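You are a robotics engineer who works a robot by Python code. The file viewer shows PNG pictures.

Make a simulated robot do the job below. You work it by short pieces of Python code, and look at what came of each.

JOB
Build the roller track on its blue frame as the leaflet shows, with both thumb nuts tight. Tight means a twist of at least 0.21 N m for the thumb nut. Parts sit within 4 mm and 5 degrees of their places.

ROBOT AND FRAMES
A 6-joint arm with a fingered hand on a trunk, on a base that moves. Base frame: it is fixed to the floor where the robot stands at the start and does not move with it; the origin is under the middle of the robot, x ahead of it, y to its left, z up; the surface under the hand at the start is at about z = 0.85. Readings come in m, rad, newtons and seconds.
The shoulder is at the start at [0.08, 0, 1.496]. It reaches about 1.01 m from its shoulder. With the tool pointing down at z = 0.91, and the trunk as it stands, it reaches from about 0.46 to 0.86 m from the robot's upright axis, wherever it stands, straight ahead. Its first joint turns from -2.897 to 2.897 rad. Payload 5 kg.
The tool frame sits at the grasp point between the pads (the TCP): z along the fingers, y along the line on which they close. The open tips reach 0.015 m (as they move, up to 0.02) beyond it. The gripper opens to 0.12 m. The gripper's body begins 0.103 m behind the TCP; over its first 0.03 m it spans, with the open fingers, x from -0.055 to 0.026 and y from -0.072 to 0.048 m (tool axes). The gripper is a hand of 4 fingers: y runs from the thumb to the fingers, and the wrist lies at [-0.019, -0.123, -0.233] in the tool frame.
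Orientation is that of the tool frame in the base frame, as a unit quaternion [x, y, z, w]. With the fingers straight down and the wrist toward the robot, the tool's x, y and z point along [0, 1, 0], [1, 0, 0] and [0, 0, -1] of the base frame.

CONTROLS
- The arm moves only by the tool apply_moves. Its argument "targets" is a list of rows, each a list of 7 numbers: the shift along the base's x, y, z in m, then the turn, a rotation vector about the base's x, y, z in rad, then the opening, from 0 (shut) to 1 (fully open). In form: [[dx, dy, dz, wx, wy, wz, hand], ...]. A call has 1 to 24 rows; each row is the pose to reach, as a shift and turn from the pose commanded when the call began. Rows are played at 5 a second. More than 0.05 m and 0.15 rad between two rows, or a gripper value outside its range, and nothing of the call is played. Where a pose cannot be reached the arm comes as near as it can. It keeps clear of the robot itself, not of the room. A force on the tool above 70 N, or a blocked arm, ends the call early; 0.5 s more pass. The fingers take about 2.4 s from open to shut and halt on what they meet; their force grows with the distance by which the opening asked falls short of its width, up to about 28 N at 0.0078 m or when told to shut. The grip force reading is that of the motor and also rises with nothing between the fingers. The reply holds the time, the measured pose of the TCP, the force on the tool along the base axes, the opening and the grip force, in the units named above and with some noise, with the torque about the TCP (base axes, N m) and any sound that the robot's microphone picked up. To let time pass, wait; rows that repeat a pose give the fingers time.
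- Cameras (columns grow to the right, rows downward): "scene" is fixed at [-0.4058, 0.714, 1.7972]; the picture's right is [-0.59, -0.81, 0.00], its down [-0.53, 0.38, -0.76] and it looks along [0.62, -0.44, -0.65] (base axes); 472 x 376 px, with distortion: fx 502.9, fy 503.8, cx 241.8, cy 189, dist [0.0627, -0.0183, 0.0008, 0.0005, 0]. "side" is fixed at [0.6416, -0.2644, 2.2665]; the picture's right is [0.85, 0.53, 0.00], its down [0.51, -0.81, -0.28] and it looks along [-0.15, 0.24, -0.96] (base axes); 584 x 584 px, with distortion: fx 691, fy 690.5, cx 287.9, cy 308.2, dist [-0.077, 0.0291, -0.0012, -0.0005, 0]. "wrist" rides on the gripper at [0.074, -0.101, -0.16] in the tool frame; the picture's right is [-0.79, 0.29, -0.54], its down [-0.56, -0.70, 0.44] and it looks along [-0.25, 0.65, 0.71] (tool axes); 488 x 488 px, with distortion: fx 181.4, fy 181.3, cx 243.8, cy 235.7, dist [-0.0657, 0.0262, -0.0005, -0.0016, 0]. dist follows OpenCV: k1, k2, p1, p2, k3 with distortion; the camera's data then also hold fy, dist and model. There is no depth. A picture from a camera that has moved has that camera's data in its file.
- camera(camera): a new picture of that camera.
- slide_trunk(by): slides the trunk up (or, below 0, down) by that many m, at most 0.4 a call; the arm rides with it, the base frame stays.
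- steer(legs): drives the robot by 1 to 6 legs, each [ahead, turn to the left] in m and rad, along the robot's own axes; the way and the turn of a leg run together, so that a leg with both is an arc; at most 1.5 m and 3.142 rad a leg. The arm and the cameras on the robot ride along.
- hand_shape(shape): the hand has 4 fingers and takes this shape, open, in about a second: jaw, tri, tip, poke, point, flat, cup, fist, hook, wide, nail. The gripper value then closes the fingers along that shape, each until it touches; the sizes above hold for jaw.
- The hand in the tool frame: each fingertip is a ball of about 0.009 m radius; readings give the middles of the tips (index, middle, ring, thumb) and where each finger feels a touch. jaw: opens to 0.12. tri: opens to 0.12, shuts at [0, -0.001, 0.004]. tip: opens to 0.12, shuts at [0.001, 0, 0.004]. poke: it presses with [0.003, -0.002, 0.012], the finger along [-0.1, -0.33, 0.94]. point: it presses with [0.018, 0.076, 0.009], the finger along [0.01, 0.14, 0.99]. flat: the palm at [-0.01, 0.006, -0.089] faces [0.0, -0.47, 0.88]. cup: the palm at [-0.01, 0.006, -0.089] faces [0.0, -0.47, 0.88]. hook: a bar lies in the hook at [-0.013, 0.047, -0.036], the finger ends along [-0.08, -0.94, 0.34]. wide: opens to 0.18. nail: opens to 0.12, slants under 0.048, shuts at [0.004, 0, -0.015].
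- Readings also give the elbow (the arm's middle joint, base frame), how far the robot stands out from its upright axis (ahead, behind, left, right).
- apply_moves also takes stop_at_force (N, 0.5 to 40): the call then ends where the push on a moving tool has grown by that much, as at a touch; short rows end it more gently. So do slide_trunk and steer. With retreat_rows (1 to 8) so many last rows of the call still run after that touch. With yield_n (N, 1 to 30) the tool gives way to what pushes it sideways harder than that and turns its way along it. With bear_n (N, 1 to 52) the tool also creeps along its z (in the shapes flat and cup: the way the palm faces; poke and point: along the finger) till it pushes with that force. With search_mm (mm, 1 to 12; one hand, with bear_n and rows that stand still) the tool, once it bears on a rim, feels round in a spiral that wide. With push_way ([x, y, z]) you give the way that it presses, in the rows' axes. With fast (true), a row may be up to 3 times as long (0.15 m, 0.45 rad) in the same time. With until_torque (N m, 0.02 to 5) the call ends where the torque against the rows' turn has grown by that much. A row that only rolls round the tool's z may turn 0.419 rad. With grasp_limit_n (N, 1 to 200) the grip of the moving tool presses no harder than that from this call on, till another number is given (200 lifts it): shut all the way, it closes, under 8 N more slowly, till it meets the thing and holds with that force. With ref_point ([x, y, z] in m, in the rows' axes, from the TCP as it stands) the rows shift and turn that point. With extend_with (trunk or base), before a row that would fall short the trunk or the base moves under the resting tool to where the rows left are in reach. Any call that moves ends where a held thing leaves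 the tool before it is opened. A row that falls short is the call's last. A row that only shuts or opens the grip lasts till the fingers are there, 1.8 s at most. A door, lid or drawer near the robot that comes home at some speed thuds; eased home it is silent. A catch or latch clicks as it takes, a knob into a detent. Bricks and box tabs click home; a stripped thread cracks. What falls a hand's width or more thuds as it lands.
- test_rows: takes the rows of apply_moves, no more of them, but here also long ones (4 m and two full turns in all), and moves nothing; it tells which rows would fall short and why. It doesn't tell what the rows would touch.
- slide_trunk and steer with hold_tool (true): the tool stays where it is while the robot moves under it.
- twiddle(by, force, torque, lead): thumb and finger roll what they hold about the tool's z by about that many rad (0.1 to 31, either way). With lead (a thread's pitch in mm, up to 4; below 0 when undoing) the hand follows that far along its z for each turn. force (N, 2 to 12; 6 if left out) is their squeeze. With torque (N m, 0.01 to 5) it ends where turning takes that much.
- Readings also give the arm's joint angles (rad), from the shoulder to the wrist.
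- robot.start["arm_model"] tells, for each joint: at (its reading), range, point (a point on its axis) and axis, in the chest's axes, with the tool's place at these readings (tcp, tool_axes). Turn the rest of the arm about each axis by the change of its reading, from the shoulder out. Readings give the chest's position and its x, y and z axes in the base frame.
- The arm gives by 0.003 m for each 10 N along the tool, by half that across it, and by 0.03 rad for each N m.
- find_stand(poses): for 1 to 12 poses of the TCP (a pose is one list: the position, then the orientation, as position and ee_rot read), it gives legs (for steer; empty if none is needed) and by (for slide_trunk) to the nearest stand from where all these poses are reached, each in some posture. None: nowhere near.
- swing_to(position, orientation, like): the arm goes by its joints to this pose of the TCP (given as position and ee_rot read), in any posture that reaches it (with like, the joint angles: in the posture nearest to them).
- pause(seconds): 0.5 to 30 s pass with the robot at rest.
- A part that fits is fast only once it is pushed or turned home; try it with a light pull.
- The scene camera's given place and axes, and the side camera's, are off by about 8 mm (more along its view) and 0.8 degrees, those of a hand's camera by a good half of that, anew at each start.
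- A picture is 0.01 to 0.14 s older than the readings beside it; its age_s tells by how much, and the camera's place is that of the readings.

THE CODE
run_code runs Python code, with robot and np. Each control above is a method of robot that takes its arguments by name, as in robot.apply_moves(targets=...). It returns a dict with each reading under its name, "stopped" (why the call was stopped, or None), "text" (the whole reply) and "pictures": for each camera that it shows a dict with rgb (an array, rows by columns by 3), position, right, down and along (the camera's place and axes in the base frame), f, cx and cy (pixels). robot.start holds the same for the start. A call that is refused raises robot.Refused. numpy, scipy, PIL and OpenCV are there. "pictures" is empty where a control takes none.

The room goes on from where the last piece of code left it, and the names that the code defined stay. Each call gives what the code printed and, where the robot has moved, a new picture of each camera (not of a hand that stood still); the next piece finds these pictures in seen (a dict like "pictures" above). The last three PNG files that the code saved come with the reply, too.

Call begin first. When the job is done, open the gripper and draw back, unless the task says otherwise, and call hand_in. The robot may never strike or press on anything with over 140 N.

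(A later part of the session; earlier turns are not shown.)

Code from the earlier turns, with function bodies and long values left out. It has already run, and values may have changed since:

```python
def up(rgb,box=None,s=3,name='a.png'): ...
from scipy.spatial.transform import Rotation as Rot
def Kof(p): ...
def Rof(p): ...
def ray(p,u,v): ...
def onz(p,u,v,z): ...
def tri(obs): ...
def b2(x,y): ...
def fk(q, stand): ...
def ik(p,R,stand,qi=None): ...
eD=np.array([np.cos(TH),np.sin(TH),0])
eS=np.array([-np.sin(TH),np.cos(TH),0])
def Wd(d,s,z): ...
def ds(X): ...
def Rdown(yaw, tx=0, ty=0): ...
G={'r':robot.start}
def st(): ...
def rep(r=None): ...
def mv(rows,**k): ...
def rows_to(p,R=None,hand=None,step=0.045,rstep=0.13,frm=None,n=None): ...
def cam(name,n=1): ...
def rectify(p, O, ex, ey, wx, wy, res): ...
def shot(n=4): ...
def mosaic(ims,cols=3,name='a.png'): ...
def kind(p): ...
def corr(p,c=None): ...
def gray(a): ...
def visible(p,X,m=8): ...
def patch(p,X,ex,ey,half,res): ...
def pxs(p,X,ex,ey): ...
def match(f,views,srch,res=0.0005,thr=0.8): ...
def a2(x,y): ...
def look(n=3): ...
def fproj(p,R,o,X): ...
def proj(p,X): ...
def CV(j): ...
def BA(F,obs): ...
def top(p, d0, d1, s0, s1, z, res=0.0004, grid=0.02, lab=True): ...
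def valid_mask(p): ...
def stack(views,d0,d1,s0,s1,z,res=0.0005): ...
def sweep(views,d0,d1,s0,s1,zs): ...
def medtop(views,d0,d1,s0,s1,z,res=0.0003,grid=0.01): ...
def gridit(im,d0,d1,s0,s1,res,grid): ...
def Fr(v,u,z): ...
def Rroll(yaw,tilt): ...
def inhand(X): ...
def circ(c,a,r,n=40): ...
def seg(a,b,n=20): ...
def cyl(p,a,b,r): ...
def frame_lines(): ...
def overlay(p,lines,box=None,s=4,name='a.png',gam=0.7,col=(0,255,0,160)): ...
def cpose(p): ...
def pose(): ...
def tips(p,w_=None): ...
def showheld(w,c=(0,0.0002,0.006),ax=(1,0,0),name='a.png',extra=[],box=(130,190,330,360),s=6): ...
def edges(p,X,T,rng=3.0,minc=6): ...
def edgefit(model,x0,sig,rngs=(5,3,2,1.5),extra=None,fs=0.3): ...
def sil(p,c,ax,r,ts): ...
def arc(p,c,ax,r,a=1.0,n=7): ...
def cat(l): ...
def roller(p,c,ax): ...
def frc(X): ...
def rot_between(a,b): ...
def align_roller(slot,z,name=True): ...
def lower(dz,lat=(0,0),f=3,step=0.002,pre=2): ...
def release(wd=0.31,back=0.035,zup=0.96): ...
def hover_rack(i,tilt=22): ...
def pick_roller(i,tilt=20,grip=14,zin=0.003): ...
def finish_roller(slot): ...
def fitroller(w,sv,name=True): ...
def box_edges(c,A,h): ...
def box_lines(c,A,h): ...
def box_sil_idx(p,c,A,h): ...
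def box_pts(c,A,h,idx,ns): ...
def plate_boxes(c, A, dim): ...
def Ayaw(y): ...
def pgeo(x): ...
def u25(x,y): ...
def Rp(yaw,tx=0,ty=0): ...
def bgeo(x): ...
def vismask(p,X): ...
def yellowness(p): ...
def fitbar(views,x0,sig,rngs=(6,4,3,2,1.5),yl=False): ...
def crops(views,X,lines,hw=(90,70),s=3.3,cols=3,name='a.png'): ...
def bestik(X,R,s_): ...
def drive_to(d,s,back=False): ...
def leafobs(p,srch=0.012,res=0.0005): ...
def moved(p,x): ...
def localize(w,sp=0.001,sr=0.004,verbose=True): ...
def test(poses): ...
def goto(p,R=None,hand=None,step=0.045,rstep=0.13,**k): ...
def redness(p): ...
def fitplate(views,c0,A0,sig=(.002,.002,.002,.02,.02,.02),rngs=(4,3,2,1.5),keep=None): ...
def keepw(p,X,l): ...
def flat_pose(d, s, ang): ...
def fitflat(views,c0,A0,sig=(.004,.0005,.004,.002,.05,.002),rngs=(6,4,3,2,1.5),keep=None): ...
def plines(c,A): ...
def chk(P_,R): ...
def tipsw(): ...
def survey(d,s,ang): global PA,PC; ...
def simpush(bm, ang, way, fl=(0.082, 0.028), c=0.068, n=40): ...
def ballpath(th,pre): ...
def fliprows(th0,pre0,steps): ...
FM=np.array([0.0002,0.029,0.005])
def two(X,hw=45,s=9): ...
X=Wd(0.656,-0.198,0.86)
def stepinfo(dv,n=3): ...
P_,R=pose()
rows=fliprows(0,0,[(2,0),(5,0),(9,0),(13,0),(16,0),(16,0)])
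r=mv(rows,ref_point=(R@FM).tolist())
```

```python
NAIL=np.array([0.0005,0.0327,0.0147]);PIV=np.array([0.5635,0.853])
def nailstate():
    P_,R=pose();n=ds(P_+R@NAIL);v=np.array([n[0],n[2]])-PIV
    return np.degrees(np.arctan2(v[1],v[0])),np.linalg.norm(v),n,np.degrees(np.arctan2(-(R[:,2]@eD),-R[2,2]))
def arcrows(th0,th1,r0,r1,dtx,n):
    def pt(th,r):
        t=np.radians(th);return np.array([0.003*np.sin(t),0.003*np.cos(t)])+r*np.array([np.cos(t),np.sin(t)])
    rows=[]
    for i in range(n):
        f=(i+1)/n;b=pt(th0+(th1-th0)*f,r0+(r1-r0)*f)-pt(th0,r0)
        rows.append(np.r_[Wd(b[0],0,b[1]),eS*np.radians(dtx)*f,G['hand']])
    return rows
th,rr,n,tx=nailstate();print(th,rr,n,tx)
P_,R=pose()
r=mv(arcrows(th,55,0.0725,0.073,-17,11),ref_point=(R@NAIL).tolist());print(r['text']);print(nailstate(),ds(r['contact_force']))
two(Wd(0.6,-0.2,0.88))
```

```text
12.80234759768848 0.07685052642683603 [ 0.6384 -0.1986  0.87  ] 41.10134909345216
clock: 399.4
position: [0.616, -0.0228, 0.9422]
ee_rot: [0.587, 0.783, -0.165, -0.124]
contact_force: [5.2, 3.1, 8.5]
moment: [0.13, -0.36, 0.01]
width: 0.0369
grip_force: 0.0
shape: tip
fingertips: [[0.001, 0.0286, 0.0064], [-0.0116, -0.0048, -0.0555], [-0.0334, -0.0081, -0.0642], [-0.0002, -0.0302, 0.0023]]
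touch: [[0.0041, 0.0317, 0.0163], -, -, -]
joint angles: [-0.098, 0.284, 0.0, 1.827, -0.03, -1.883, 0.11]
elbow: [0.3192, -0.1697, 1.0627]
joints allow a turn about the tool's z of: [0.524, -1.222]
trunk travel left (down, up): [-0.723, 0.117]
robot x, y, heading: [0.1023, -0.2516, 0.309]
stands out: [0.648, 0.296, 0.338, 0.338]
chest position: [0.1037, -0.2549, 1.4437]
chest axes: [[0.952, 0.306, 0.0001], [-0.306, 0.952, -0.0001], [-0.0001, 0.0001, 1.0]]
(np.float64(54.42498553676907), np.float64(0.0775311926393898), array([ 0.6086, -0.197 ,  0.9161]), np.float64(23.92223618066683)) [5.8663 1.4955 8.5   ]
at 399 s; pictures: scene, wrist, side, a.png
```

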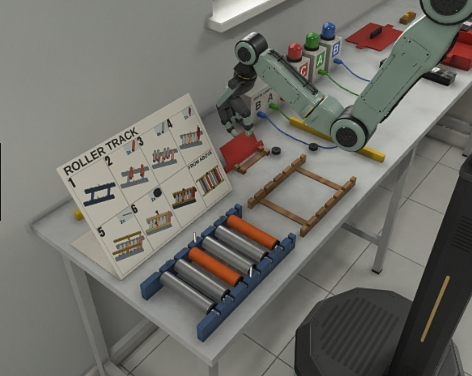

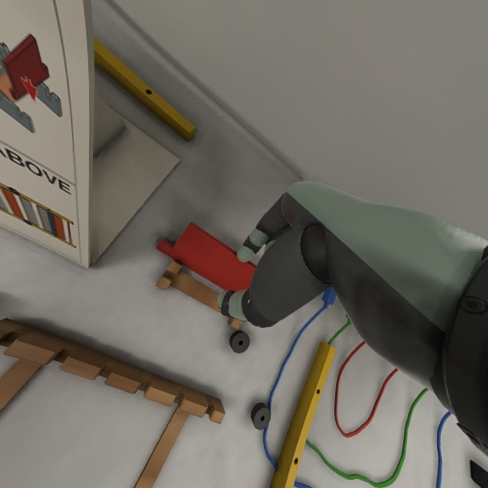

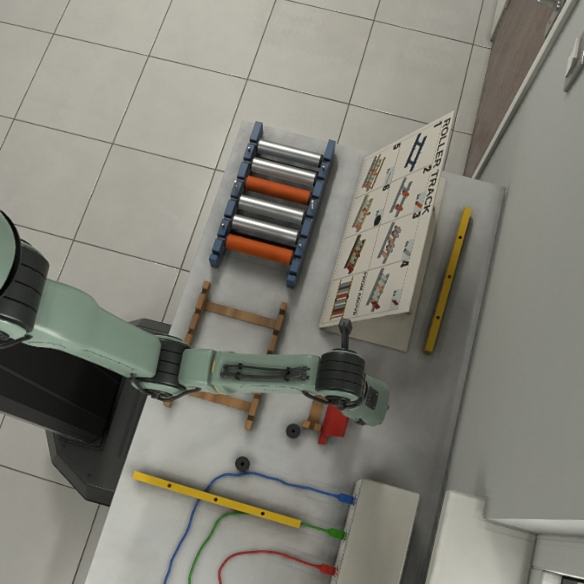

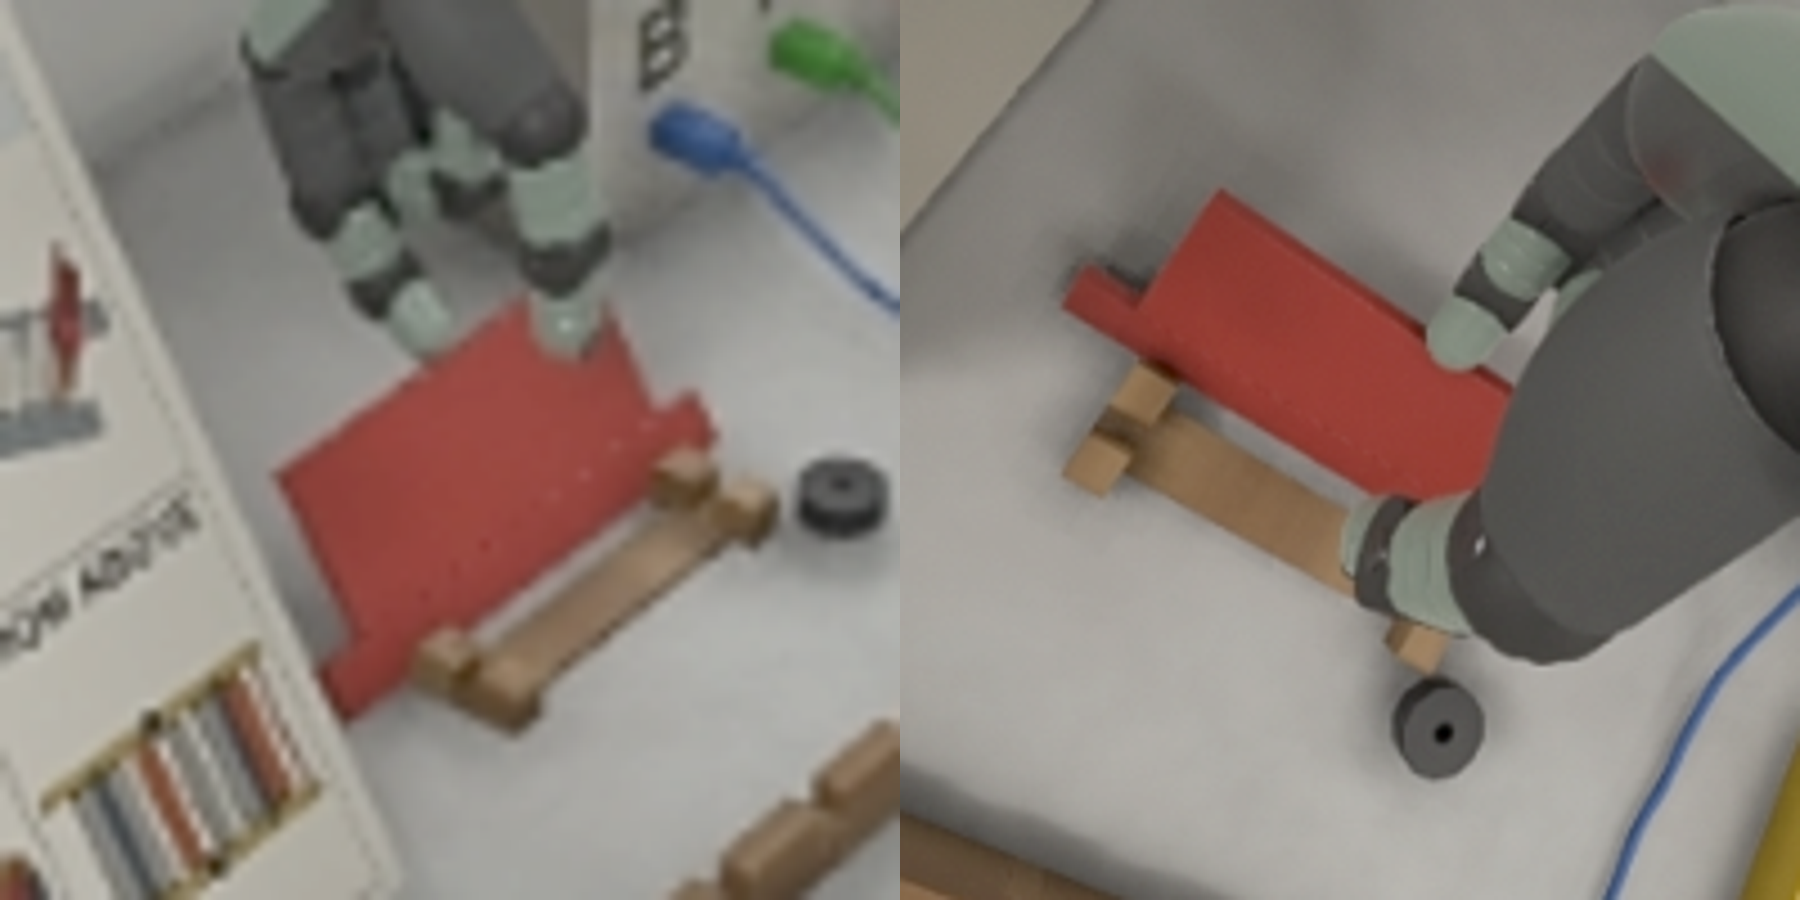

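```python
NAIL=np.array([0.0005,0.0322,0.0153])
P_,R=pose()
r=mv(arcrows(56,84,0.073,0.074,-26,11),ref_point=(R@NAIL).tolist());print(r['text']);print(nailstate(),ds(r['contact_force']))
w=look(2);p=localize(w);c_=corr(cam('scene',2))
def stand_pose(d,s,th,yaw=-0.009):
    A=Ayaw(yaw+np.pi/2)@Rot.from_euler('x',np.radians(90-th)).as_matrix();return Wd(d,s,0.8505),A
c0,A0=stand_pose(0.5665,-0.198,84);print(ds(A0[:,2]))
def keep2(p,X,l):
    if kind(p)=='wrist': return keepw(p,X,l)&(l[:,2]>0.002)&(abs(l[:,0])>0.015)
    return (l[:,2]>0.002)&(abs(l[:,0])>0.04)
PC,PA=fitplate([redness(p),redness(c_)],c0,A0,sig=(.003,.001,.001,.1,.002,.01),rngs=(5,3,2,1.5),keep=keep2)
print(ds(PC),'lean deg',np.degrees(np.arcsin(PA[:,2]@eD)))
crops([c_,p],PC+PA[:,2]*0.04,plines(PC,PA),(80,80),5.5,2)
```

```text
clock: 402.1
position: [0.5722, -0.0365, 0.9399]
ee_rot: [0.599, 0.8, 0.012, 0.009]
contact_force: [-0.4, 0.2, 6.1]
moment: [0.1, -0.19, -0.06]
width: 0.0413
grip_force: 0.1
shape: tip
fingertips: [[-0.0004, 0.0271, 0.0043], [-0.0116, -0.0048, -0.0555], [-0.0334, -0.0081, -0.0642], [-0.0002, -0.0302, 0.0023]]
touch: [[0.0042, 0.0291, 0.0156], -, -, -]
joint angles: [-0.157, -0.112, 0.0, 2.199, -0.115, -1.422, 0.162]
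elbow: [0.1729, -0.2318, 1.0358]
joints allow a turn about the tool's z of: [1.222, -1.571]
trunk travel left (down, up): [-0.723, 0.117]
robot x, y, heading: [0.1023, -0.2516, 0.309]
stands out: [0.572, 0.296, 0.338, 0.338]
chest position: [0.1032, -0.2554, 1.4437]
chest axes: [[0.9521, 0.3059, 0.0006], [-0.3059, 0.9521, 0.0001], [-0.0005, -0.0003, 1.0]]
(np.float64(82.91299398862796), np.float64(0.07222107607607696), array([ 0.5724, -0.1965,  0.9247]), np.float64(-1.6007975768958824)) [-0.3267  0.3054  6.1   ]
marks 2 cam shift [-0.0001 -0.0001  0.0002] rot [-0.001  -0.0008  0.0006] tcp shift [ 0.0001 -0.0002  0.0004] res 0.02
[ 0.1045 -0.0009  0.9945]
plate dx [ 0.0021 -0.0001 -0.     -0.061  -0.0088  0.0017] res 0.09
[ 0.5666 -0.1959  0.8505] lean deg 2.500922802604765
at 403 s; pictures: scene, wrist, side, a.png
```

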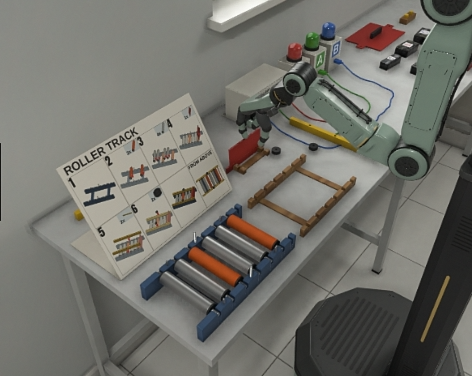

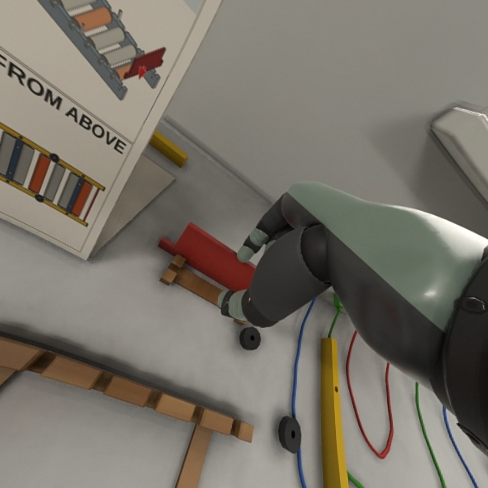

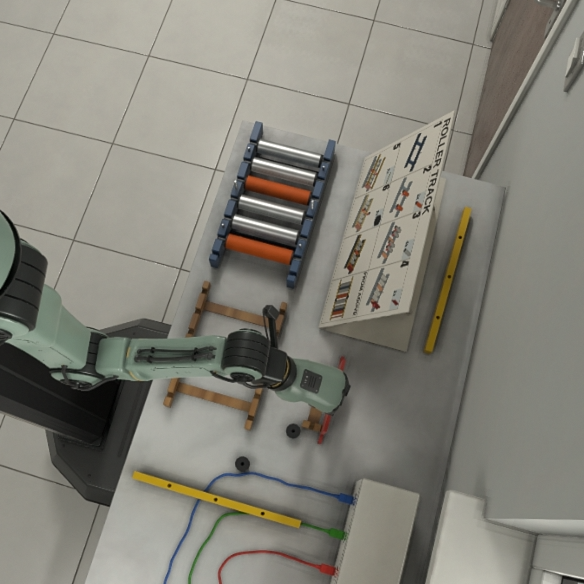

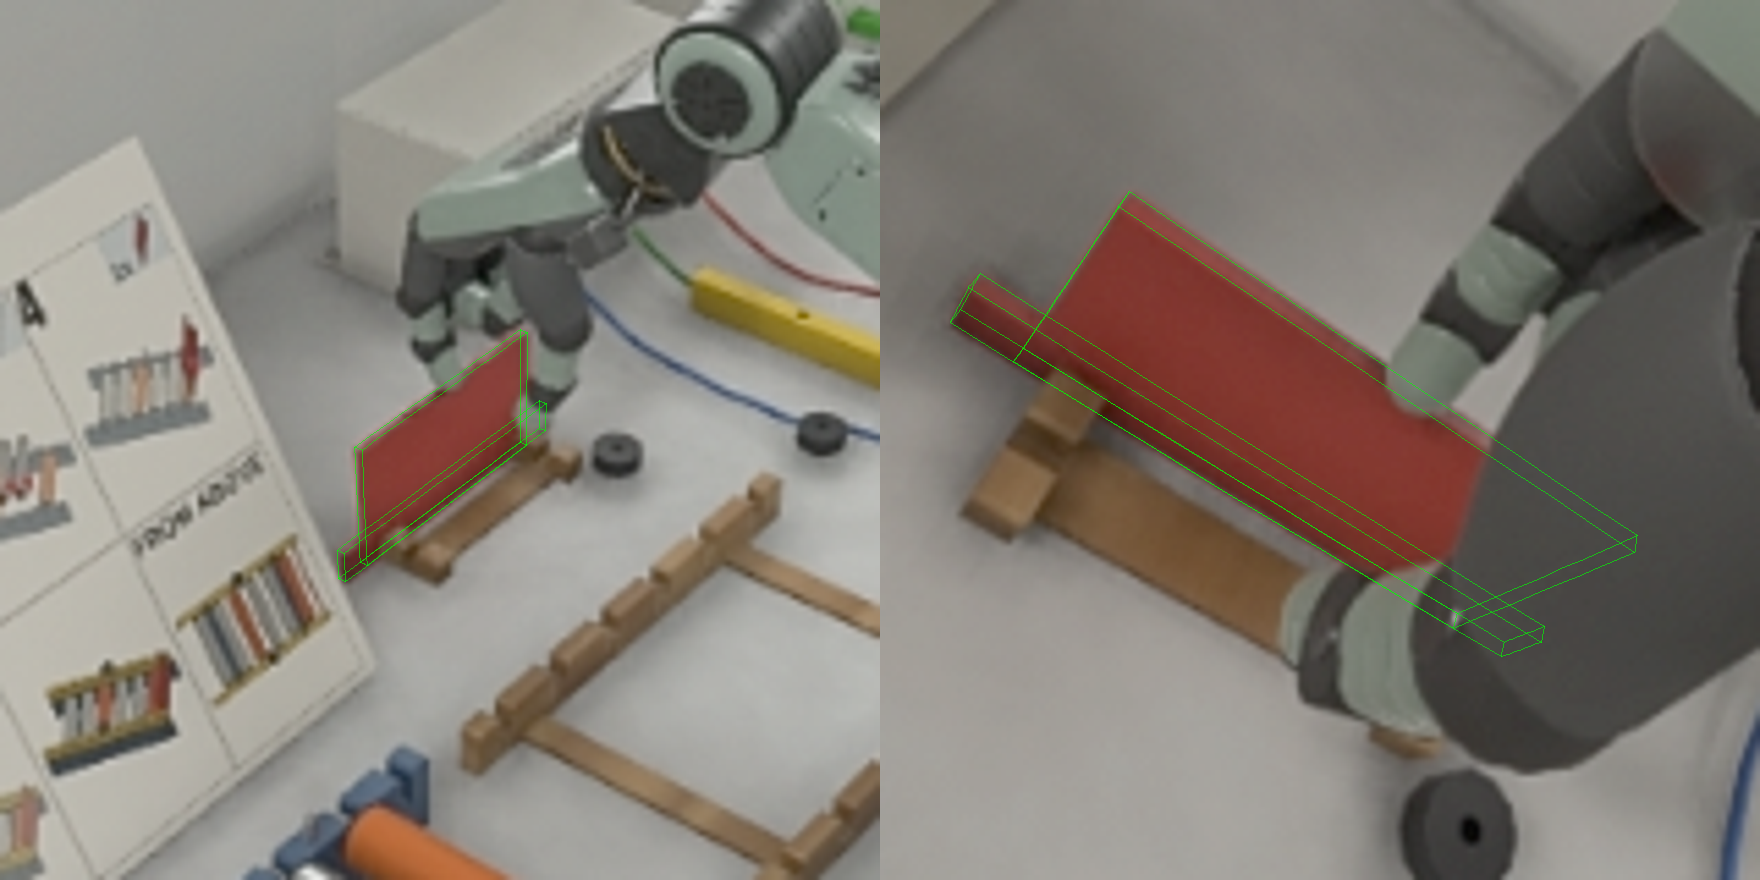

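```python
def measure_stand():
    global PC,PA
    w=look(2);p=localize(w,verbose=False);c_=corr(cam('scene',2))
    for i in range(2): PC,PA=fitplate([redness(p),redness(c_)],PC,PA,sig=(.003,.001,.001,.1,.002,.01),rngs=(3,2,1.5),keep=keep2)
    lean=np.degrees(np.arcsin(PA[:,2]@eD));print(ds(PC),'lean deg',lean,'yaw',PA[:,0]@eD,'F',ds(G['r']['mean force']));return lean,p,c_,w
h=G['hand']
mv([np.r_[Wd(-0.001*(i+1),0,0.0002*(i+1)),0,0,0,h] for i in range(3)])
lean,p,c_,w=measure_stand()
if abs(lean)<1.2:
    r=mv([[0,0,0.0005*(i+1),0,0,0,h] for i in range(12)]+[[0,0,0.006+0.003*(i+1),0,0,0,h] for i in range(3)]);rep()
    lean,p,c_,w=measure_stand()
crops([c_,p],PC+PA[:,2]*0.04,plines(PC,PA),(80,80),5.5,2)
```

```text
plate dx [-0.0003 -0.0001 -0.0001 -0.0339 -0.0003  0.0034] res 0.15
plate dx [ 0.     -0.0001 -0.     -0.0003 -0.0002  0.002 ] res 0.16
[ 0.5669 -0.1961  0.8503] lean deg 0.5432676180212556 yaw 0.002508716041878261 F [-0.1283  0.7993  6.46  ]
t 407.1 stop None dsz [ 0.5361 -0.1988  0.9528] F(dsz) [-0.  -0.4  0.9] M [-0.02 -0.01  0.  ] w 0.0389 g 0.1 q [-0.159, -0.101, 0.0, 2.234, -0.115, -1.477, 0.157]
plate dx [ 0.0001  0.0012 -0.     -0.0094 -0.0004 -0.0021] res 0.14
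plate dx [-0.0001  0.0003  0.0001  0.0026 -0.0001 -0.0013] res 0.09
[ 0.5655 -0.1961  0.8504] lean deg 0.14978669220880592 yaw 0.0059322886215591175 F [ 0.3519 -0.3963 -0.03  ]
at 408 s; pictures: scene, wrist, side, a.png
```

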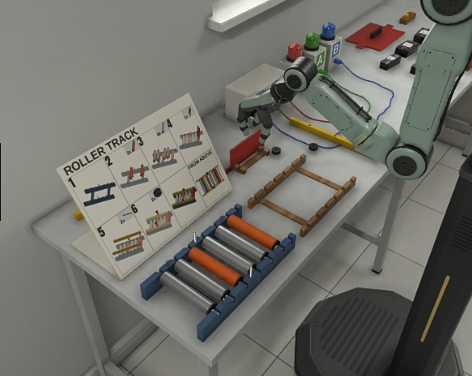

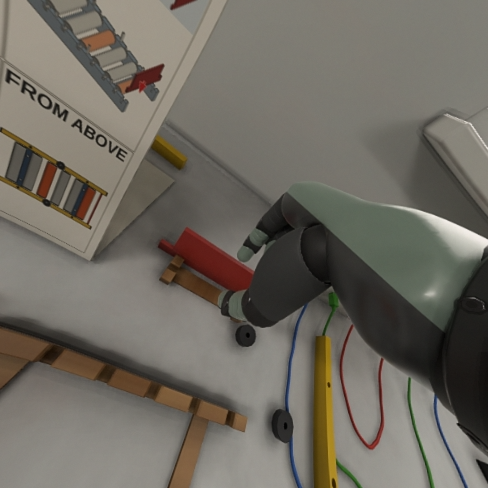

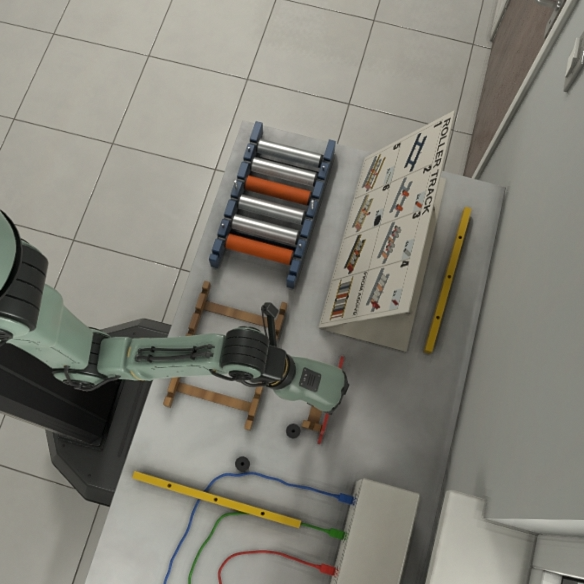

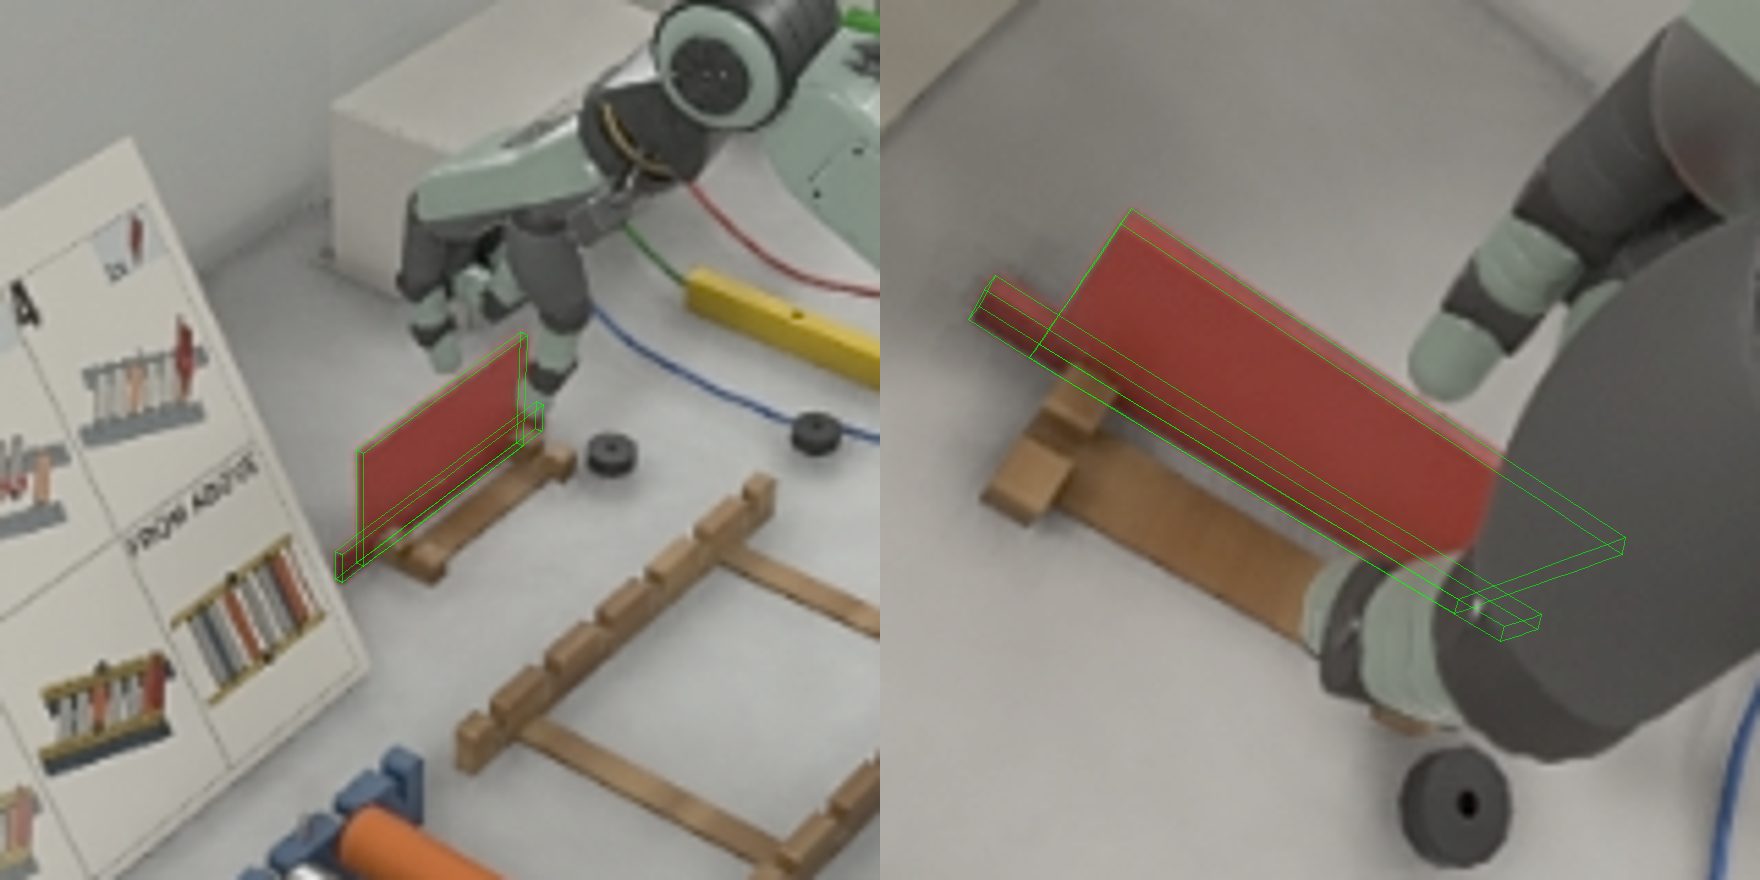

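```python
import inspect
p,R=pose();goto(p+[0,0,0.035],None,step=0.012);rep()
from PIL import Image
Image.fromarray(cam('scene',2)['rgb']).resize((1416,1128),Image.LANCZOS).save('a.png')
Image.fromarray(cam('side',2)['rgb']).resize((1168,1168),Image.LANCZOS).save('b.png')
Image.fromarray(cam('wrist',2)['rgb']).resize((976,976),Image.LANCZOS).save('c.png')
```

```text
t 408.6 stop None dsz [ 0.5358 -0.1976  0.9853] F(dsz) [-0.2  0.1  0.9] M [-0.01 -0.02  0.04] w 0.0387 g 0.0 q [-0.159, -0.054, 0.0, 2.304, -0.115, -1.59, 0.143]
at 409 s; pictures: scene, wrist, side, a.png, b.png, c.png
```

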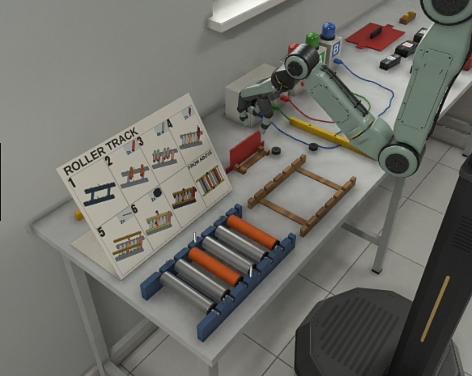

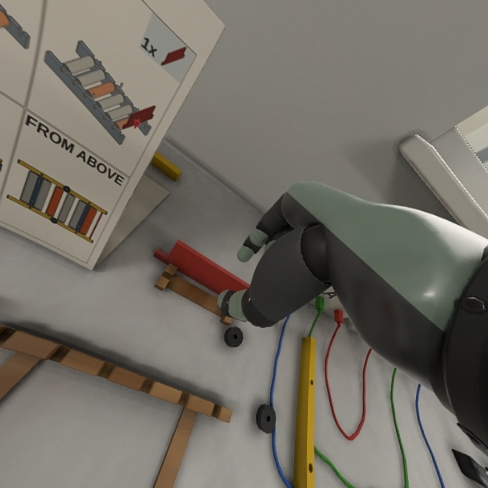

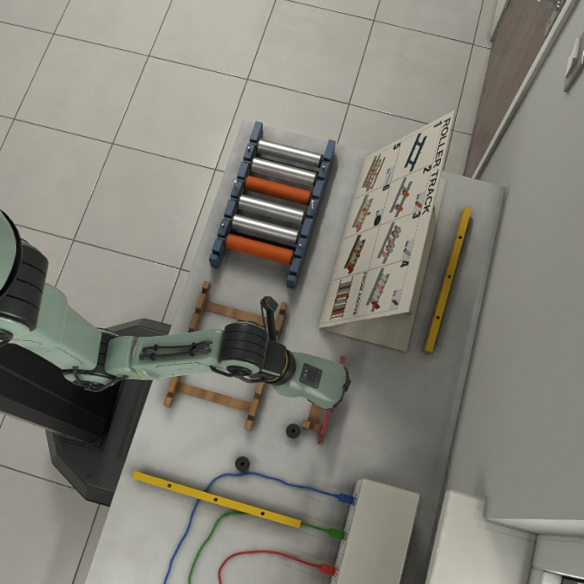

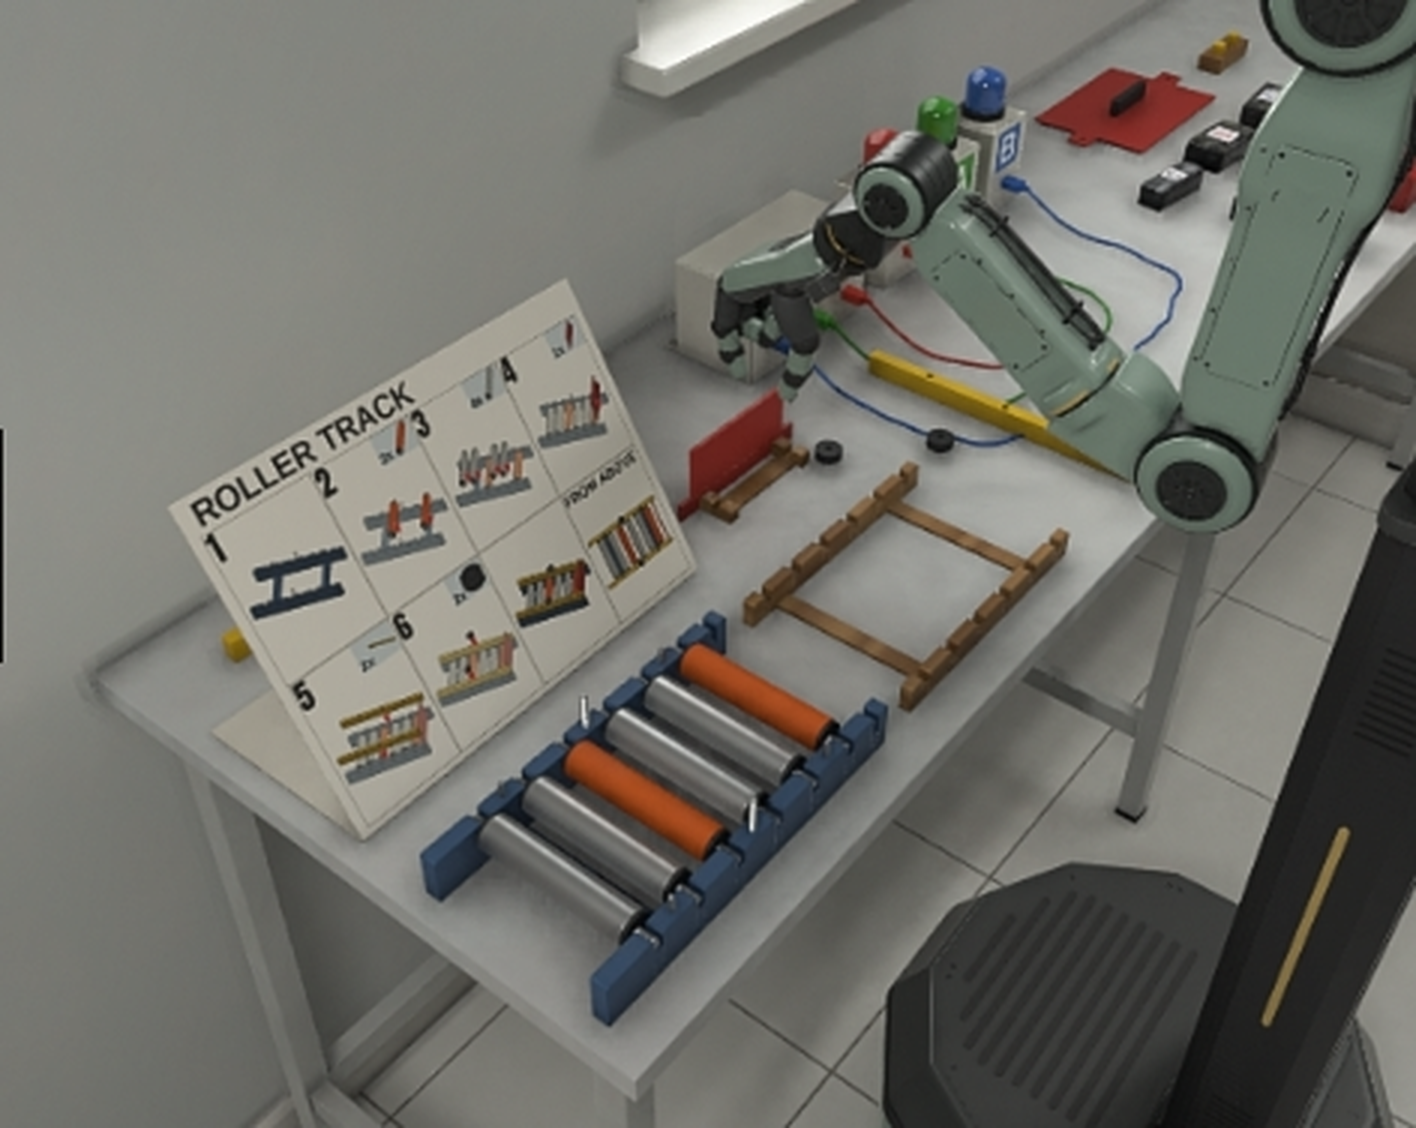

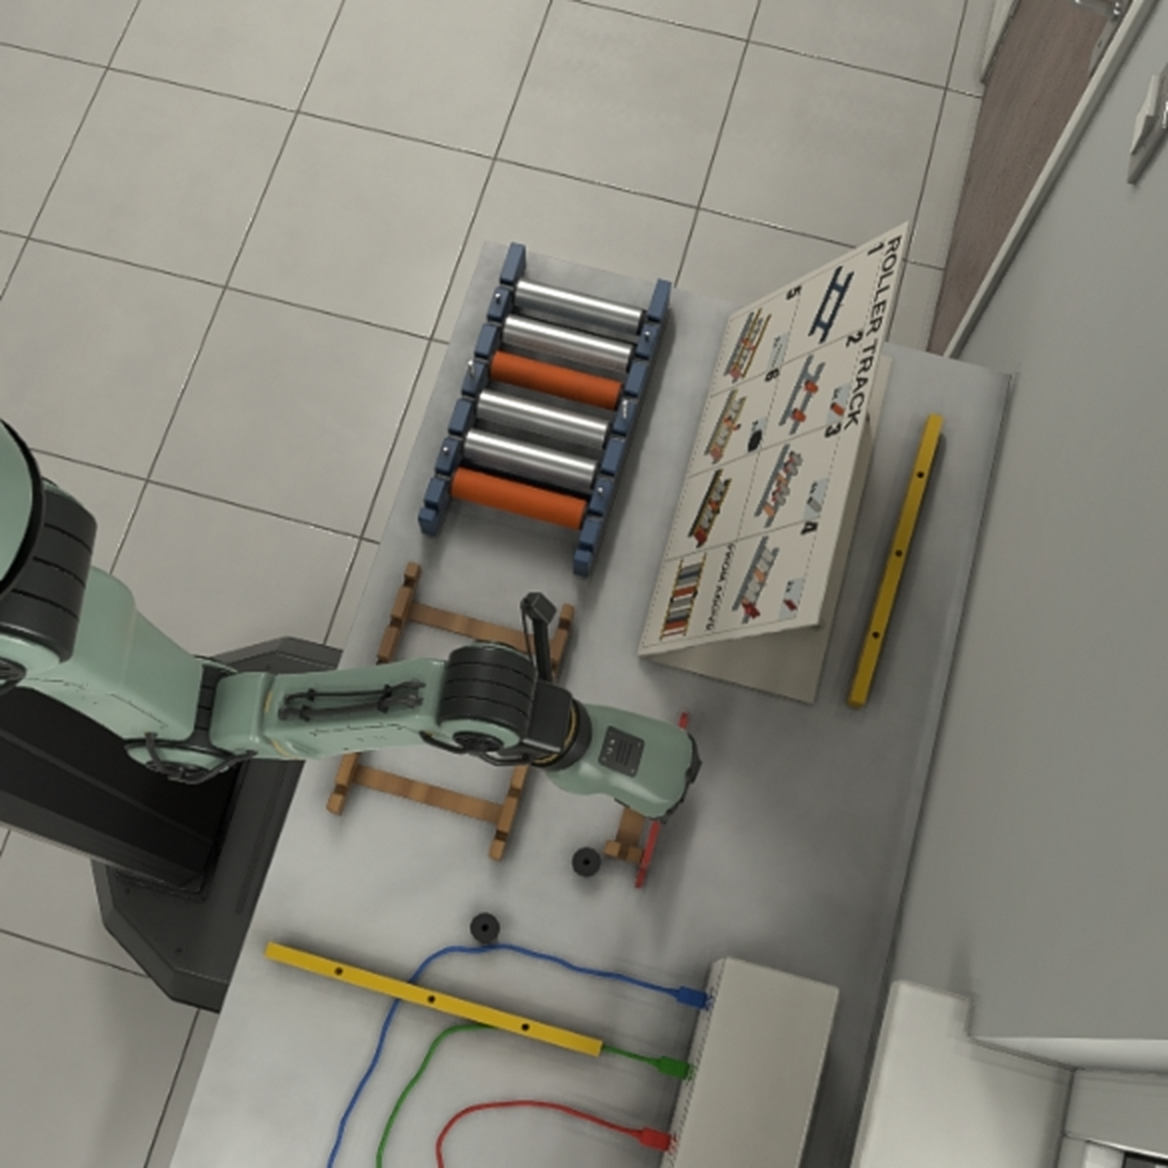

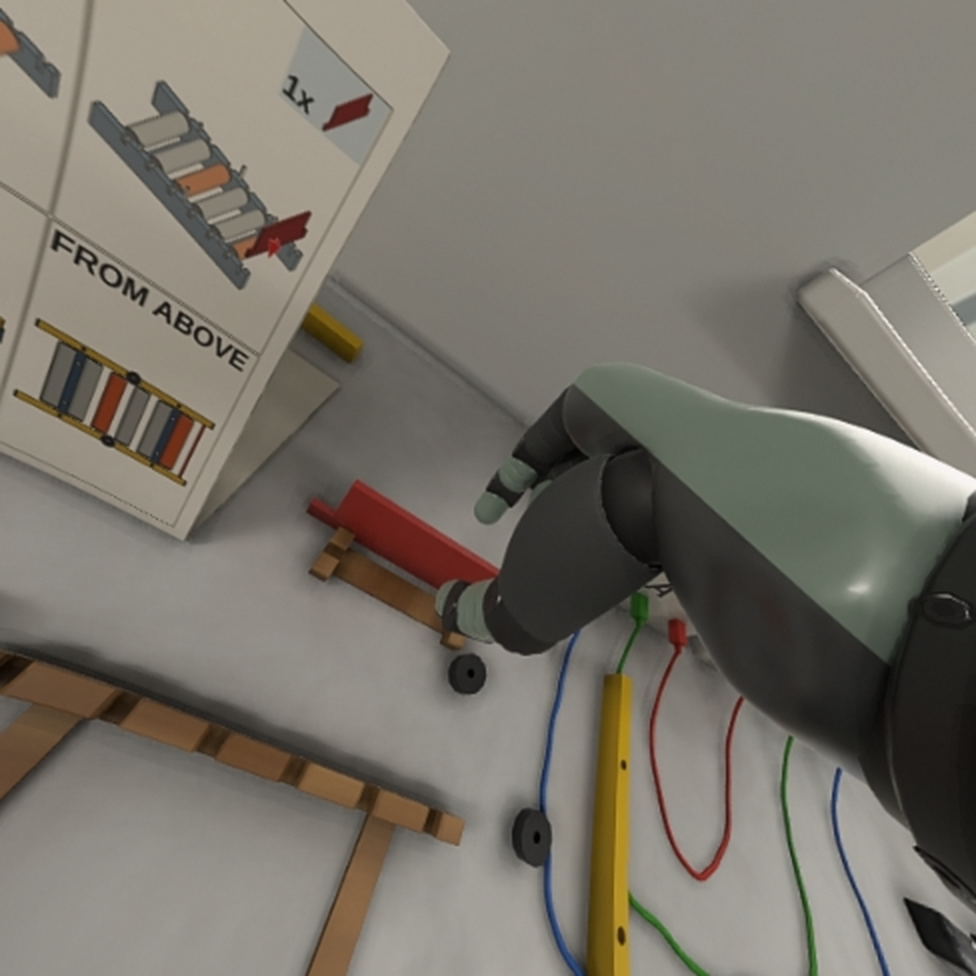

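```python
G['r']=robot.hand_shape(shape='tri');G['hand']=1.0;print(G['r']['fingertips'])
for h in (0.3,0.12,0.05,0.3):
    r=mv([[0,0,0,0,0,0,h]]*2);print(h,r['width'],r['fingertips'])
goto(Wd(0.5655,-0.196,0.97),Rp(0),step=0.015);rep()
lean,p,c_,w=measure_stand()
crops([p,c_],PC+[0,0,0.04],plines(PC,PA),hw=(70,60),s=6,cols=2)
```

```text
[[0.0102, 0.067, 0.0038], [-0.0117, 0.0596, 0.0042], [-0.0334, -0.0081, -0.0642], [0.0002, -0.0684, 0.0026]]
0.3 0.0372 [[0.0104, 0.027, 0.0041], [-0.011, 0.0275, 0.0041], [-0.0334, -0.0081, -0.0642], [-0.0004, -0.029, 0.0024]]
0.12 0.0139 [[0.0115, 0.0157, 0.0051], [-0.0112, 0.0165, 0.0039], [-0.0334, -0.0081, -0.0642], [0.0003, -0.0171, 0.0034]]
0.05 0.0075 [[0.011, 0.0111, 0.0039], [-0.0108, 0.0111, 0.0022], [-0.0333, -0.0077, -0.0691], [0.0013, -0.0082, 0.0021]]
0.3 0.0346 [[0.0114, 0.0271, 0.0052], [-0.0114, 0.0271, 0.0049], [-0.0333, -0.0079, -0.0663], [-0.0003, -0.0273, 0.0029]]
t 418.4 stop None dsz [ 0.5653 -0.1974  0.9703] F(dsz) [ 0.3  0.1 -0.2] M [0.02 0.02 0.02] w 0.0346 g 0.1 q [-0.141, 0.003, 0.0, 2.189, -0.096, -1.552, 0.129]
plate dx [-0.0001  0.0002 -0.0002  0.0067 -0.0005 -0.0024] res 0.1
plate dx [ 0.      0.0001 -0.0002  0.0026 -0.0005 -0.0008] res 0.1
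[ 0.5651 -0.1961  0.8499] lean deg 0.6860566061584105 yaw 0.009151535748256667 F [ 0.0128 -0.0977 -0.39  ]
at 419 s; pictures: scene, wrist, side, a.png
```

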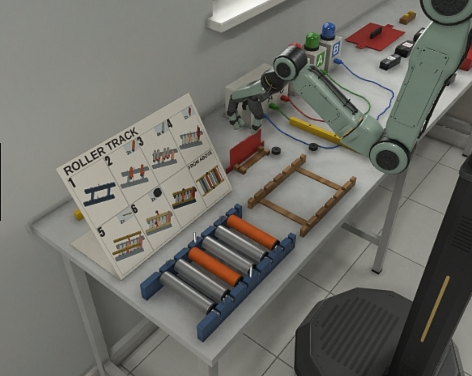

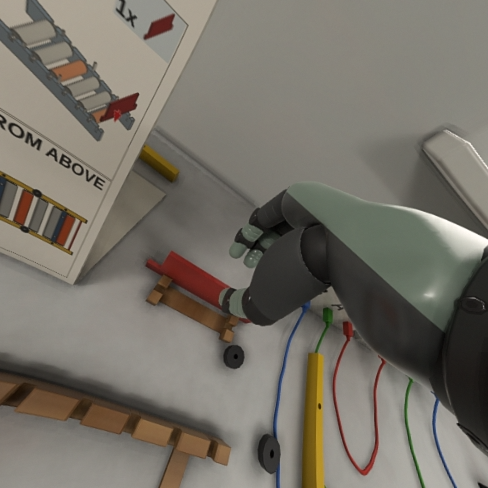

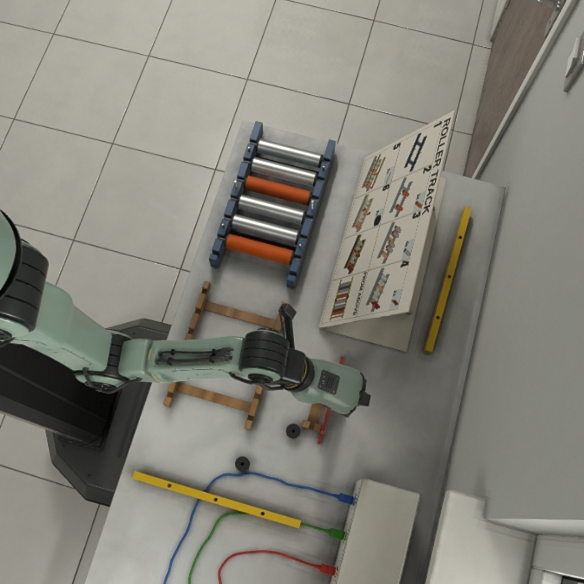

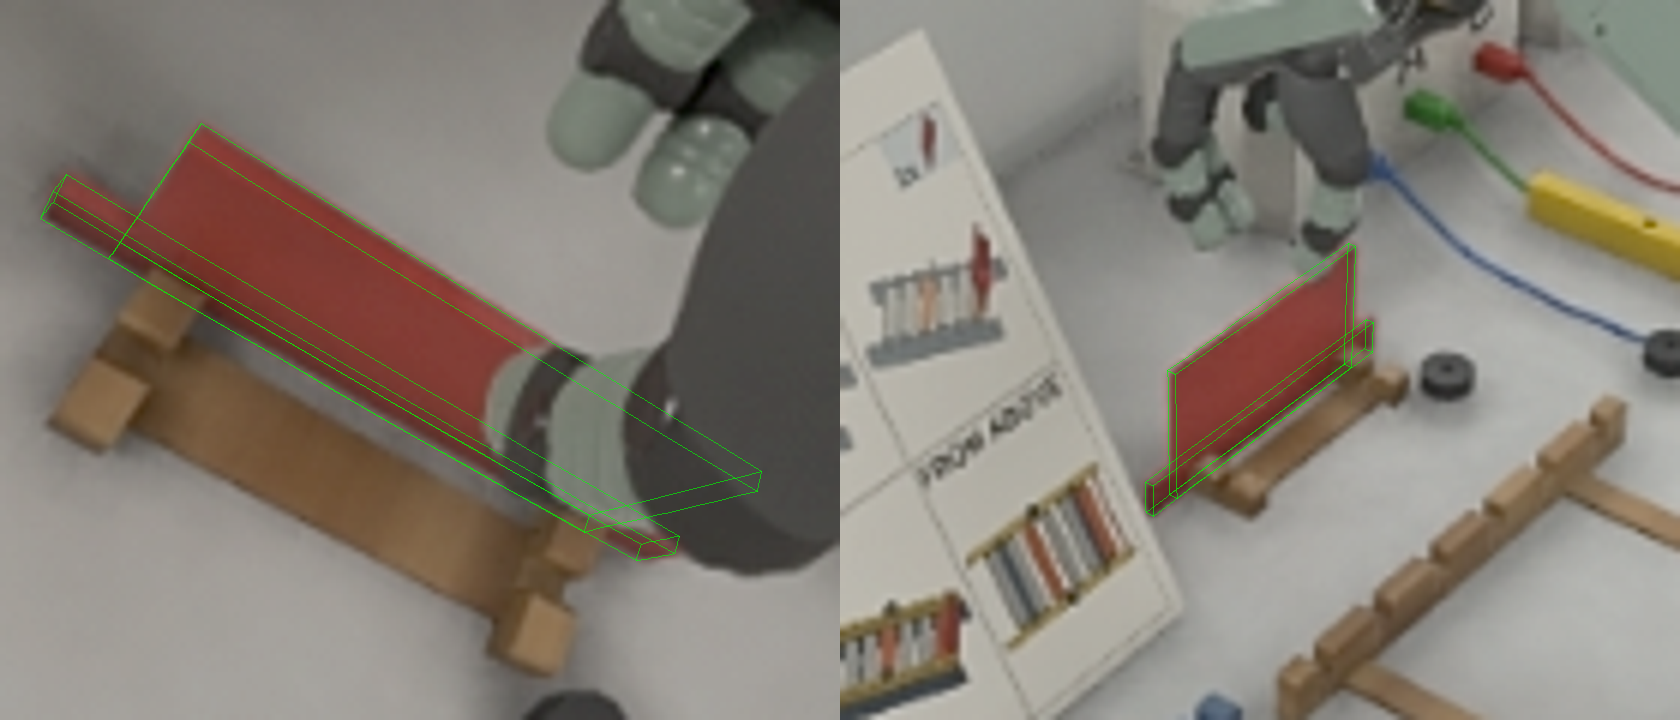

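```python
goto(Wd(0.566,-0.196,0.945),Rp(0),step=0.012);rep()
goto(Wd(0.566,-0.196,0.910),Rp(0),step=0.005,stop_at_force=2.5);rep()
print(ds(pose()[0]),tipsw())
two(PC+[0,0,0.05])
```

```text
t 420.0 stop None dsz [ 0.5673 -0.195   0.9435] F(dsz) [-0.3  0.6  1. ] M [-0.02 -0.06  0.01] w 0.0351 g 0.1 q [-0.145, -0.023, 0.0, 2.133, -0.103, -1.473, 0.148]
t 421.7 stop None dsz [ 0.5654 -0.1967  0.9098] F(dsz) [-0.8  0.8 -0.1] M [ 0.   -0.03 -0.03] w 0.0351 g 0.0 q [-0.143, -0.054, 0.0, 2.063, -0.103, -1.37, 0.155]
[ 0.5665 -0.1965  0.911 ] [[ 0.5936 -0.1852  0.9058]
 [ 0.5935 -0.208   0.9061]
 [ 0.5585 -0.2297  0.9774]
 [ 0.5392 -0.1967  0.9081]]
at 422 s; pictures: scene, wrist, side, a.png
```

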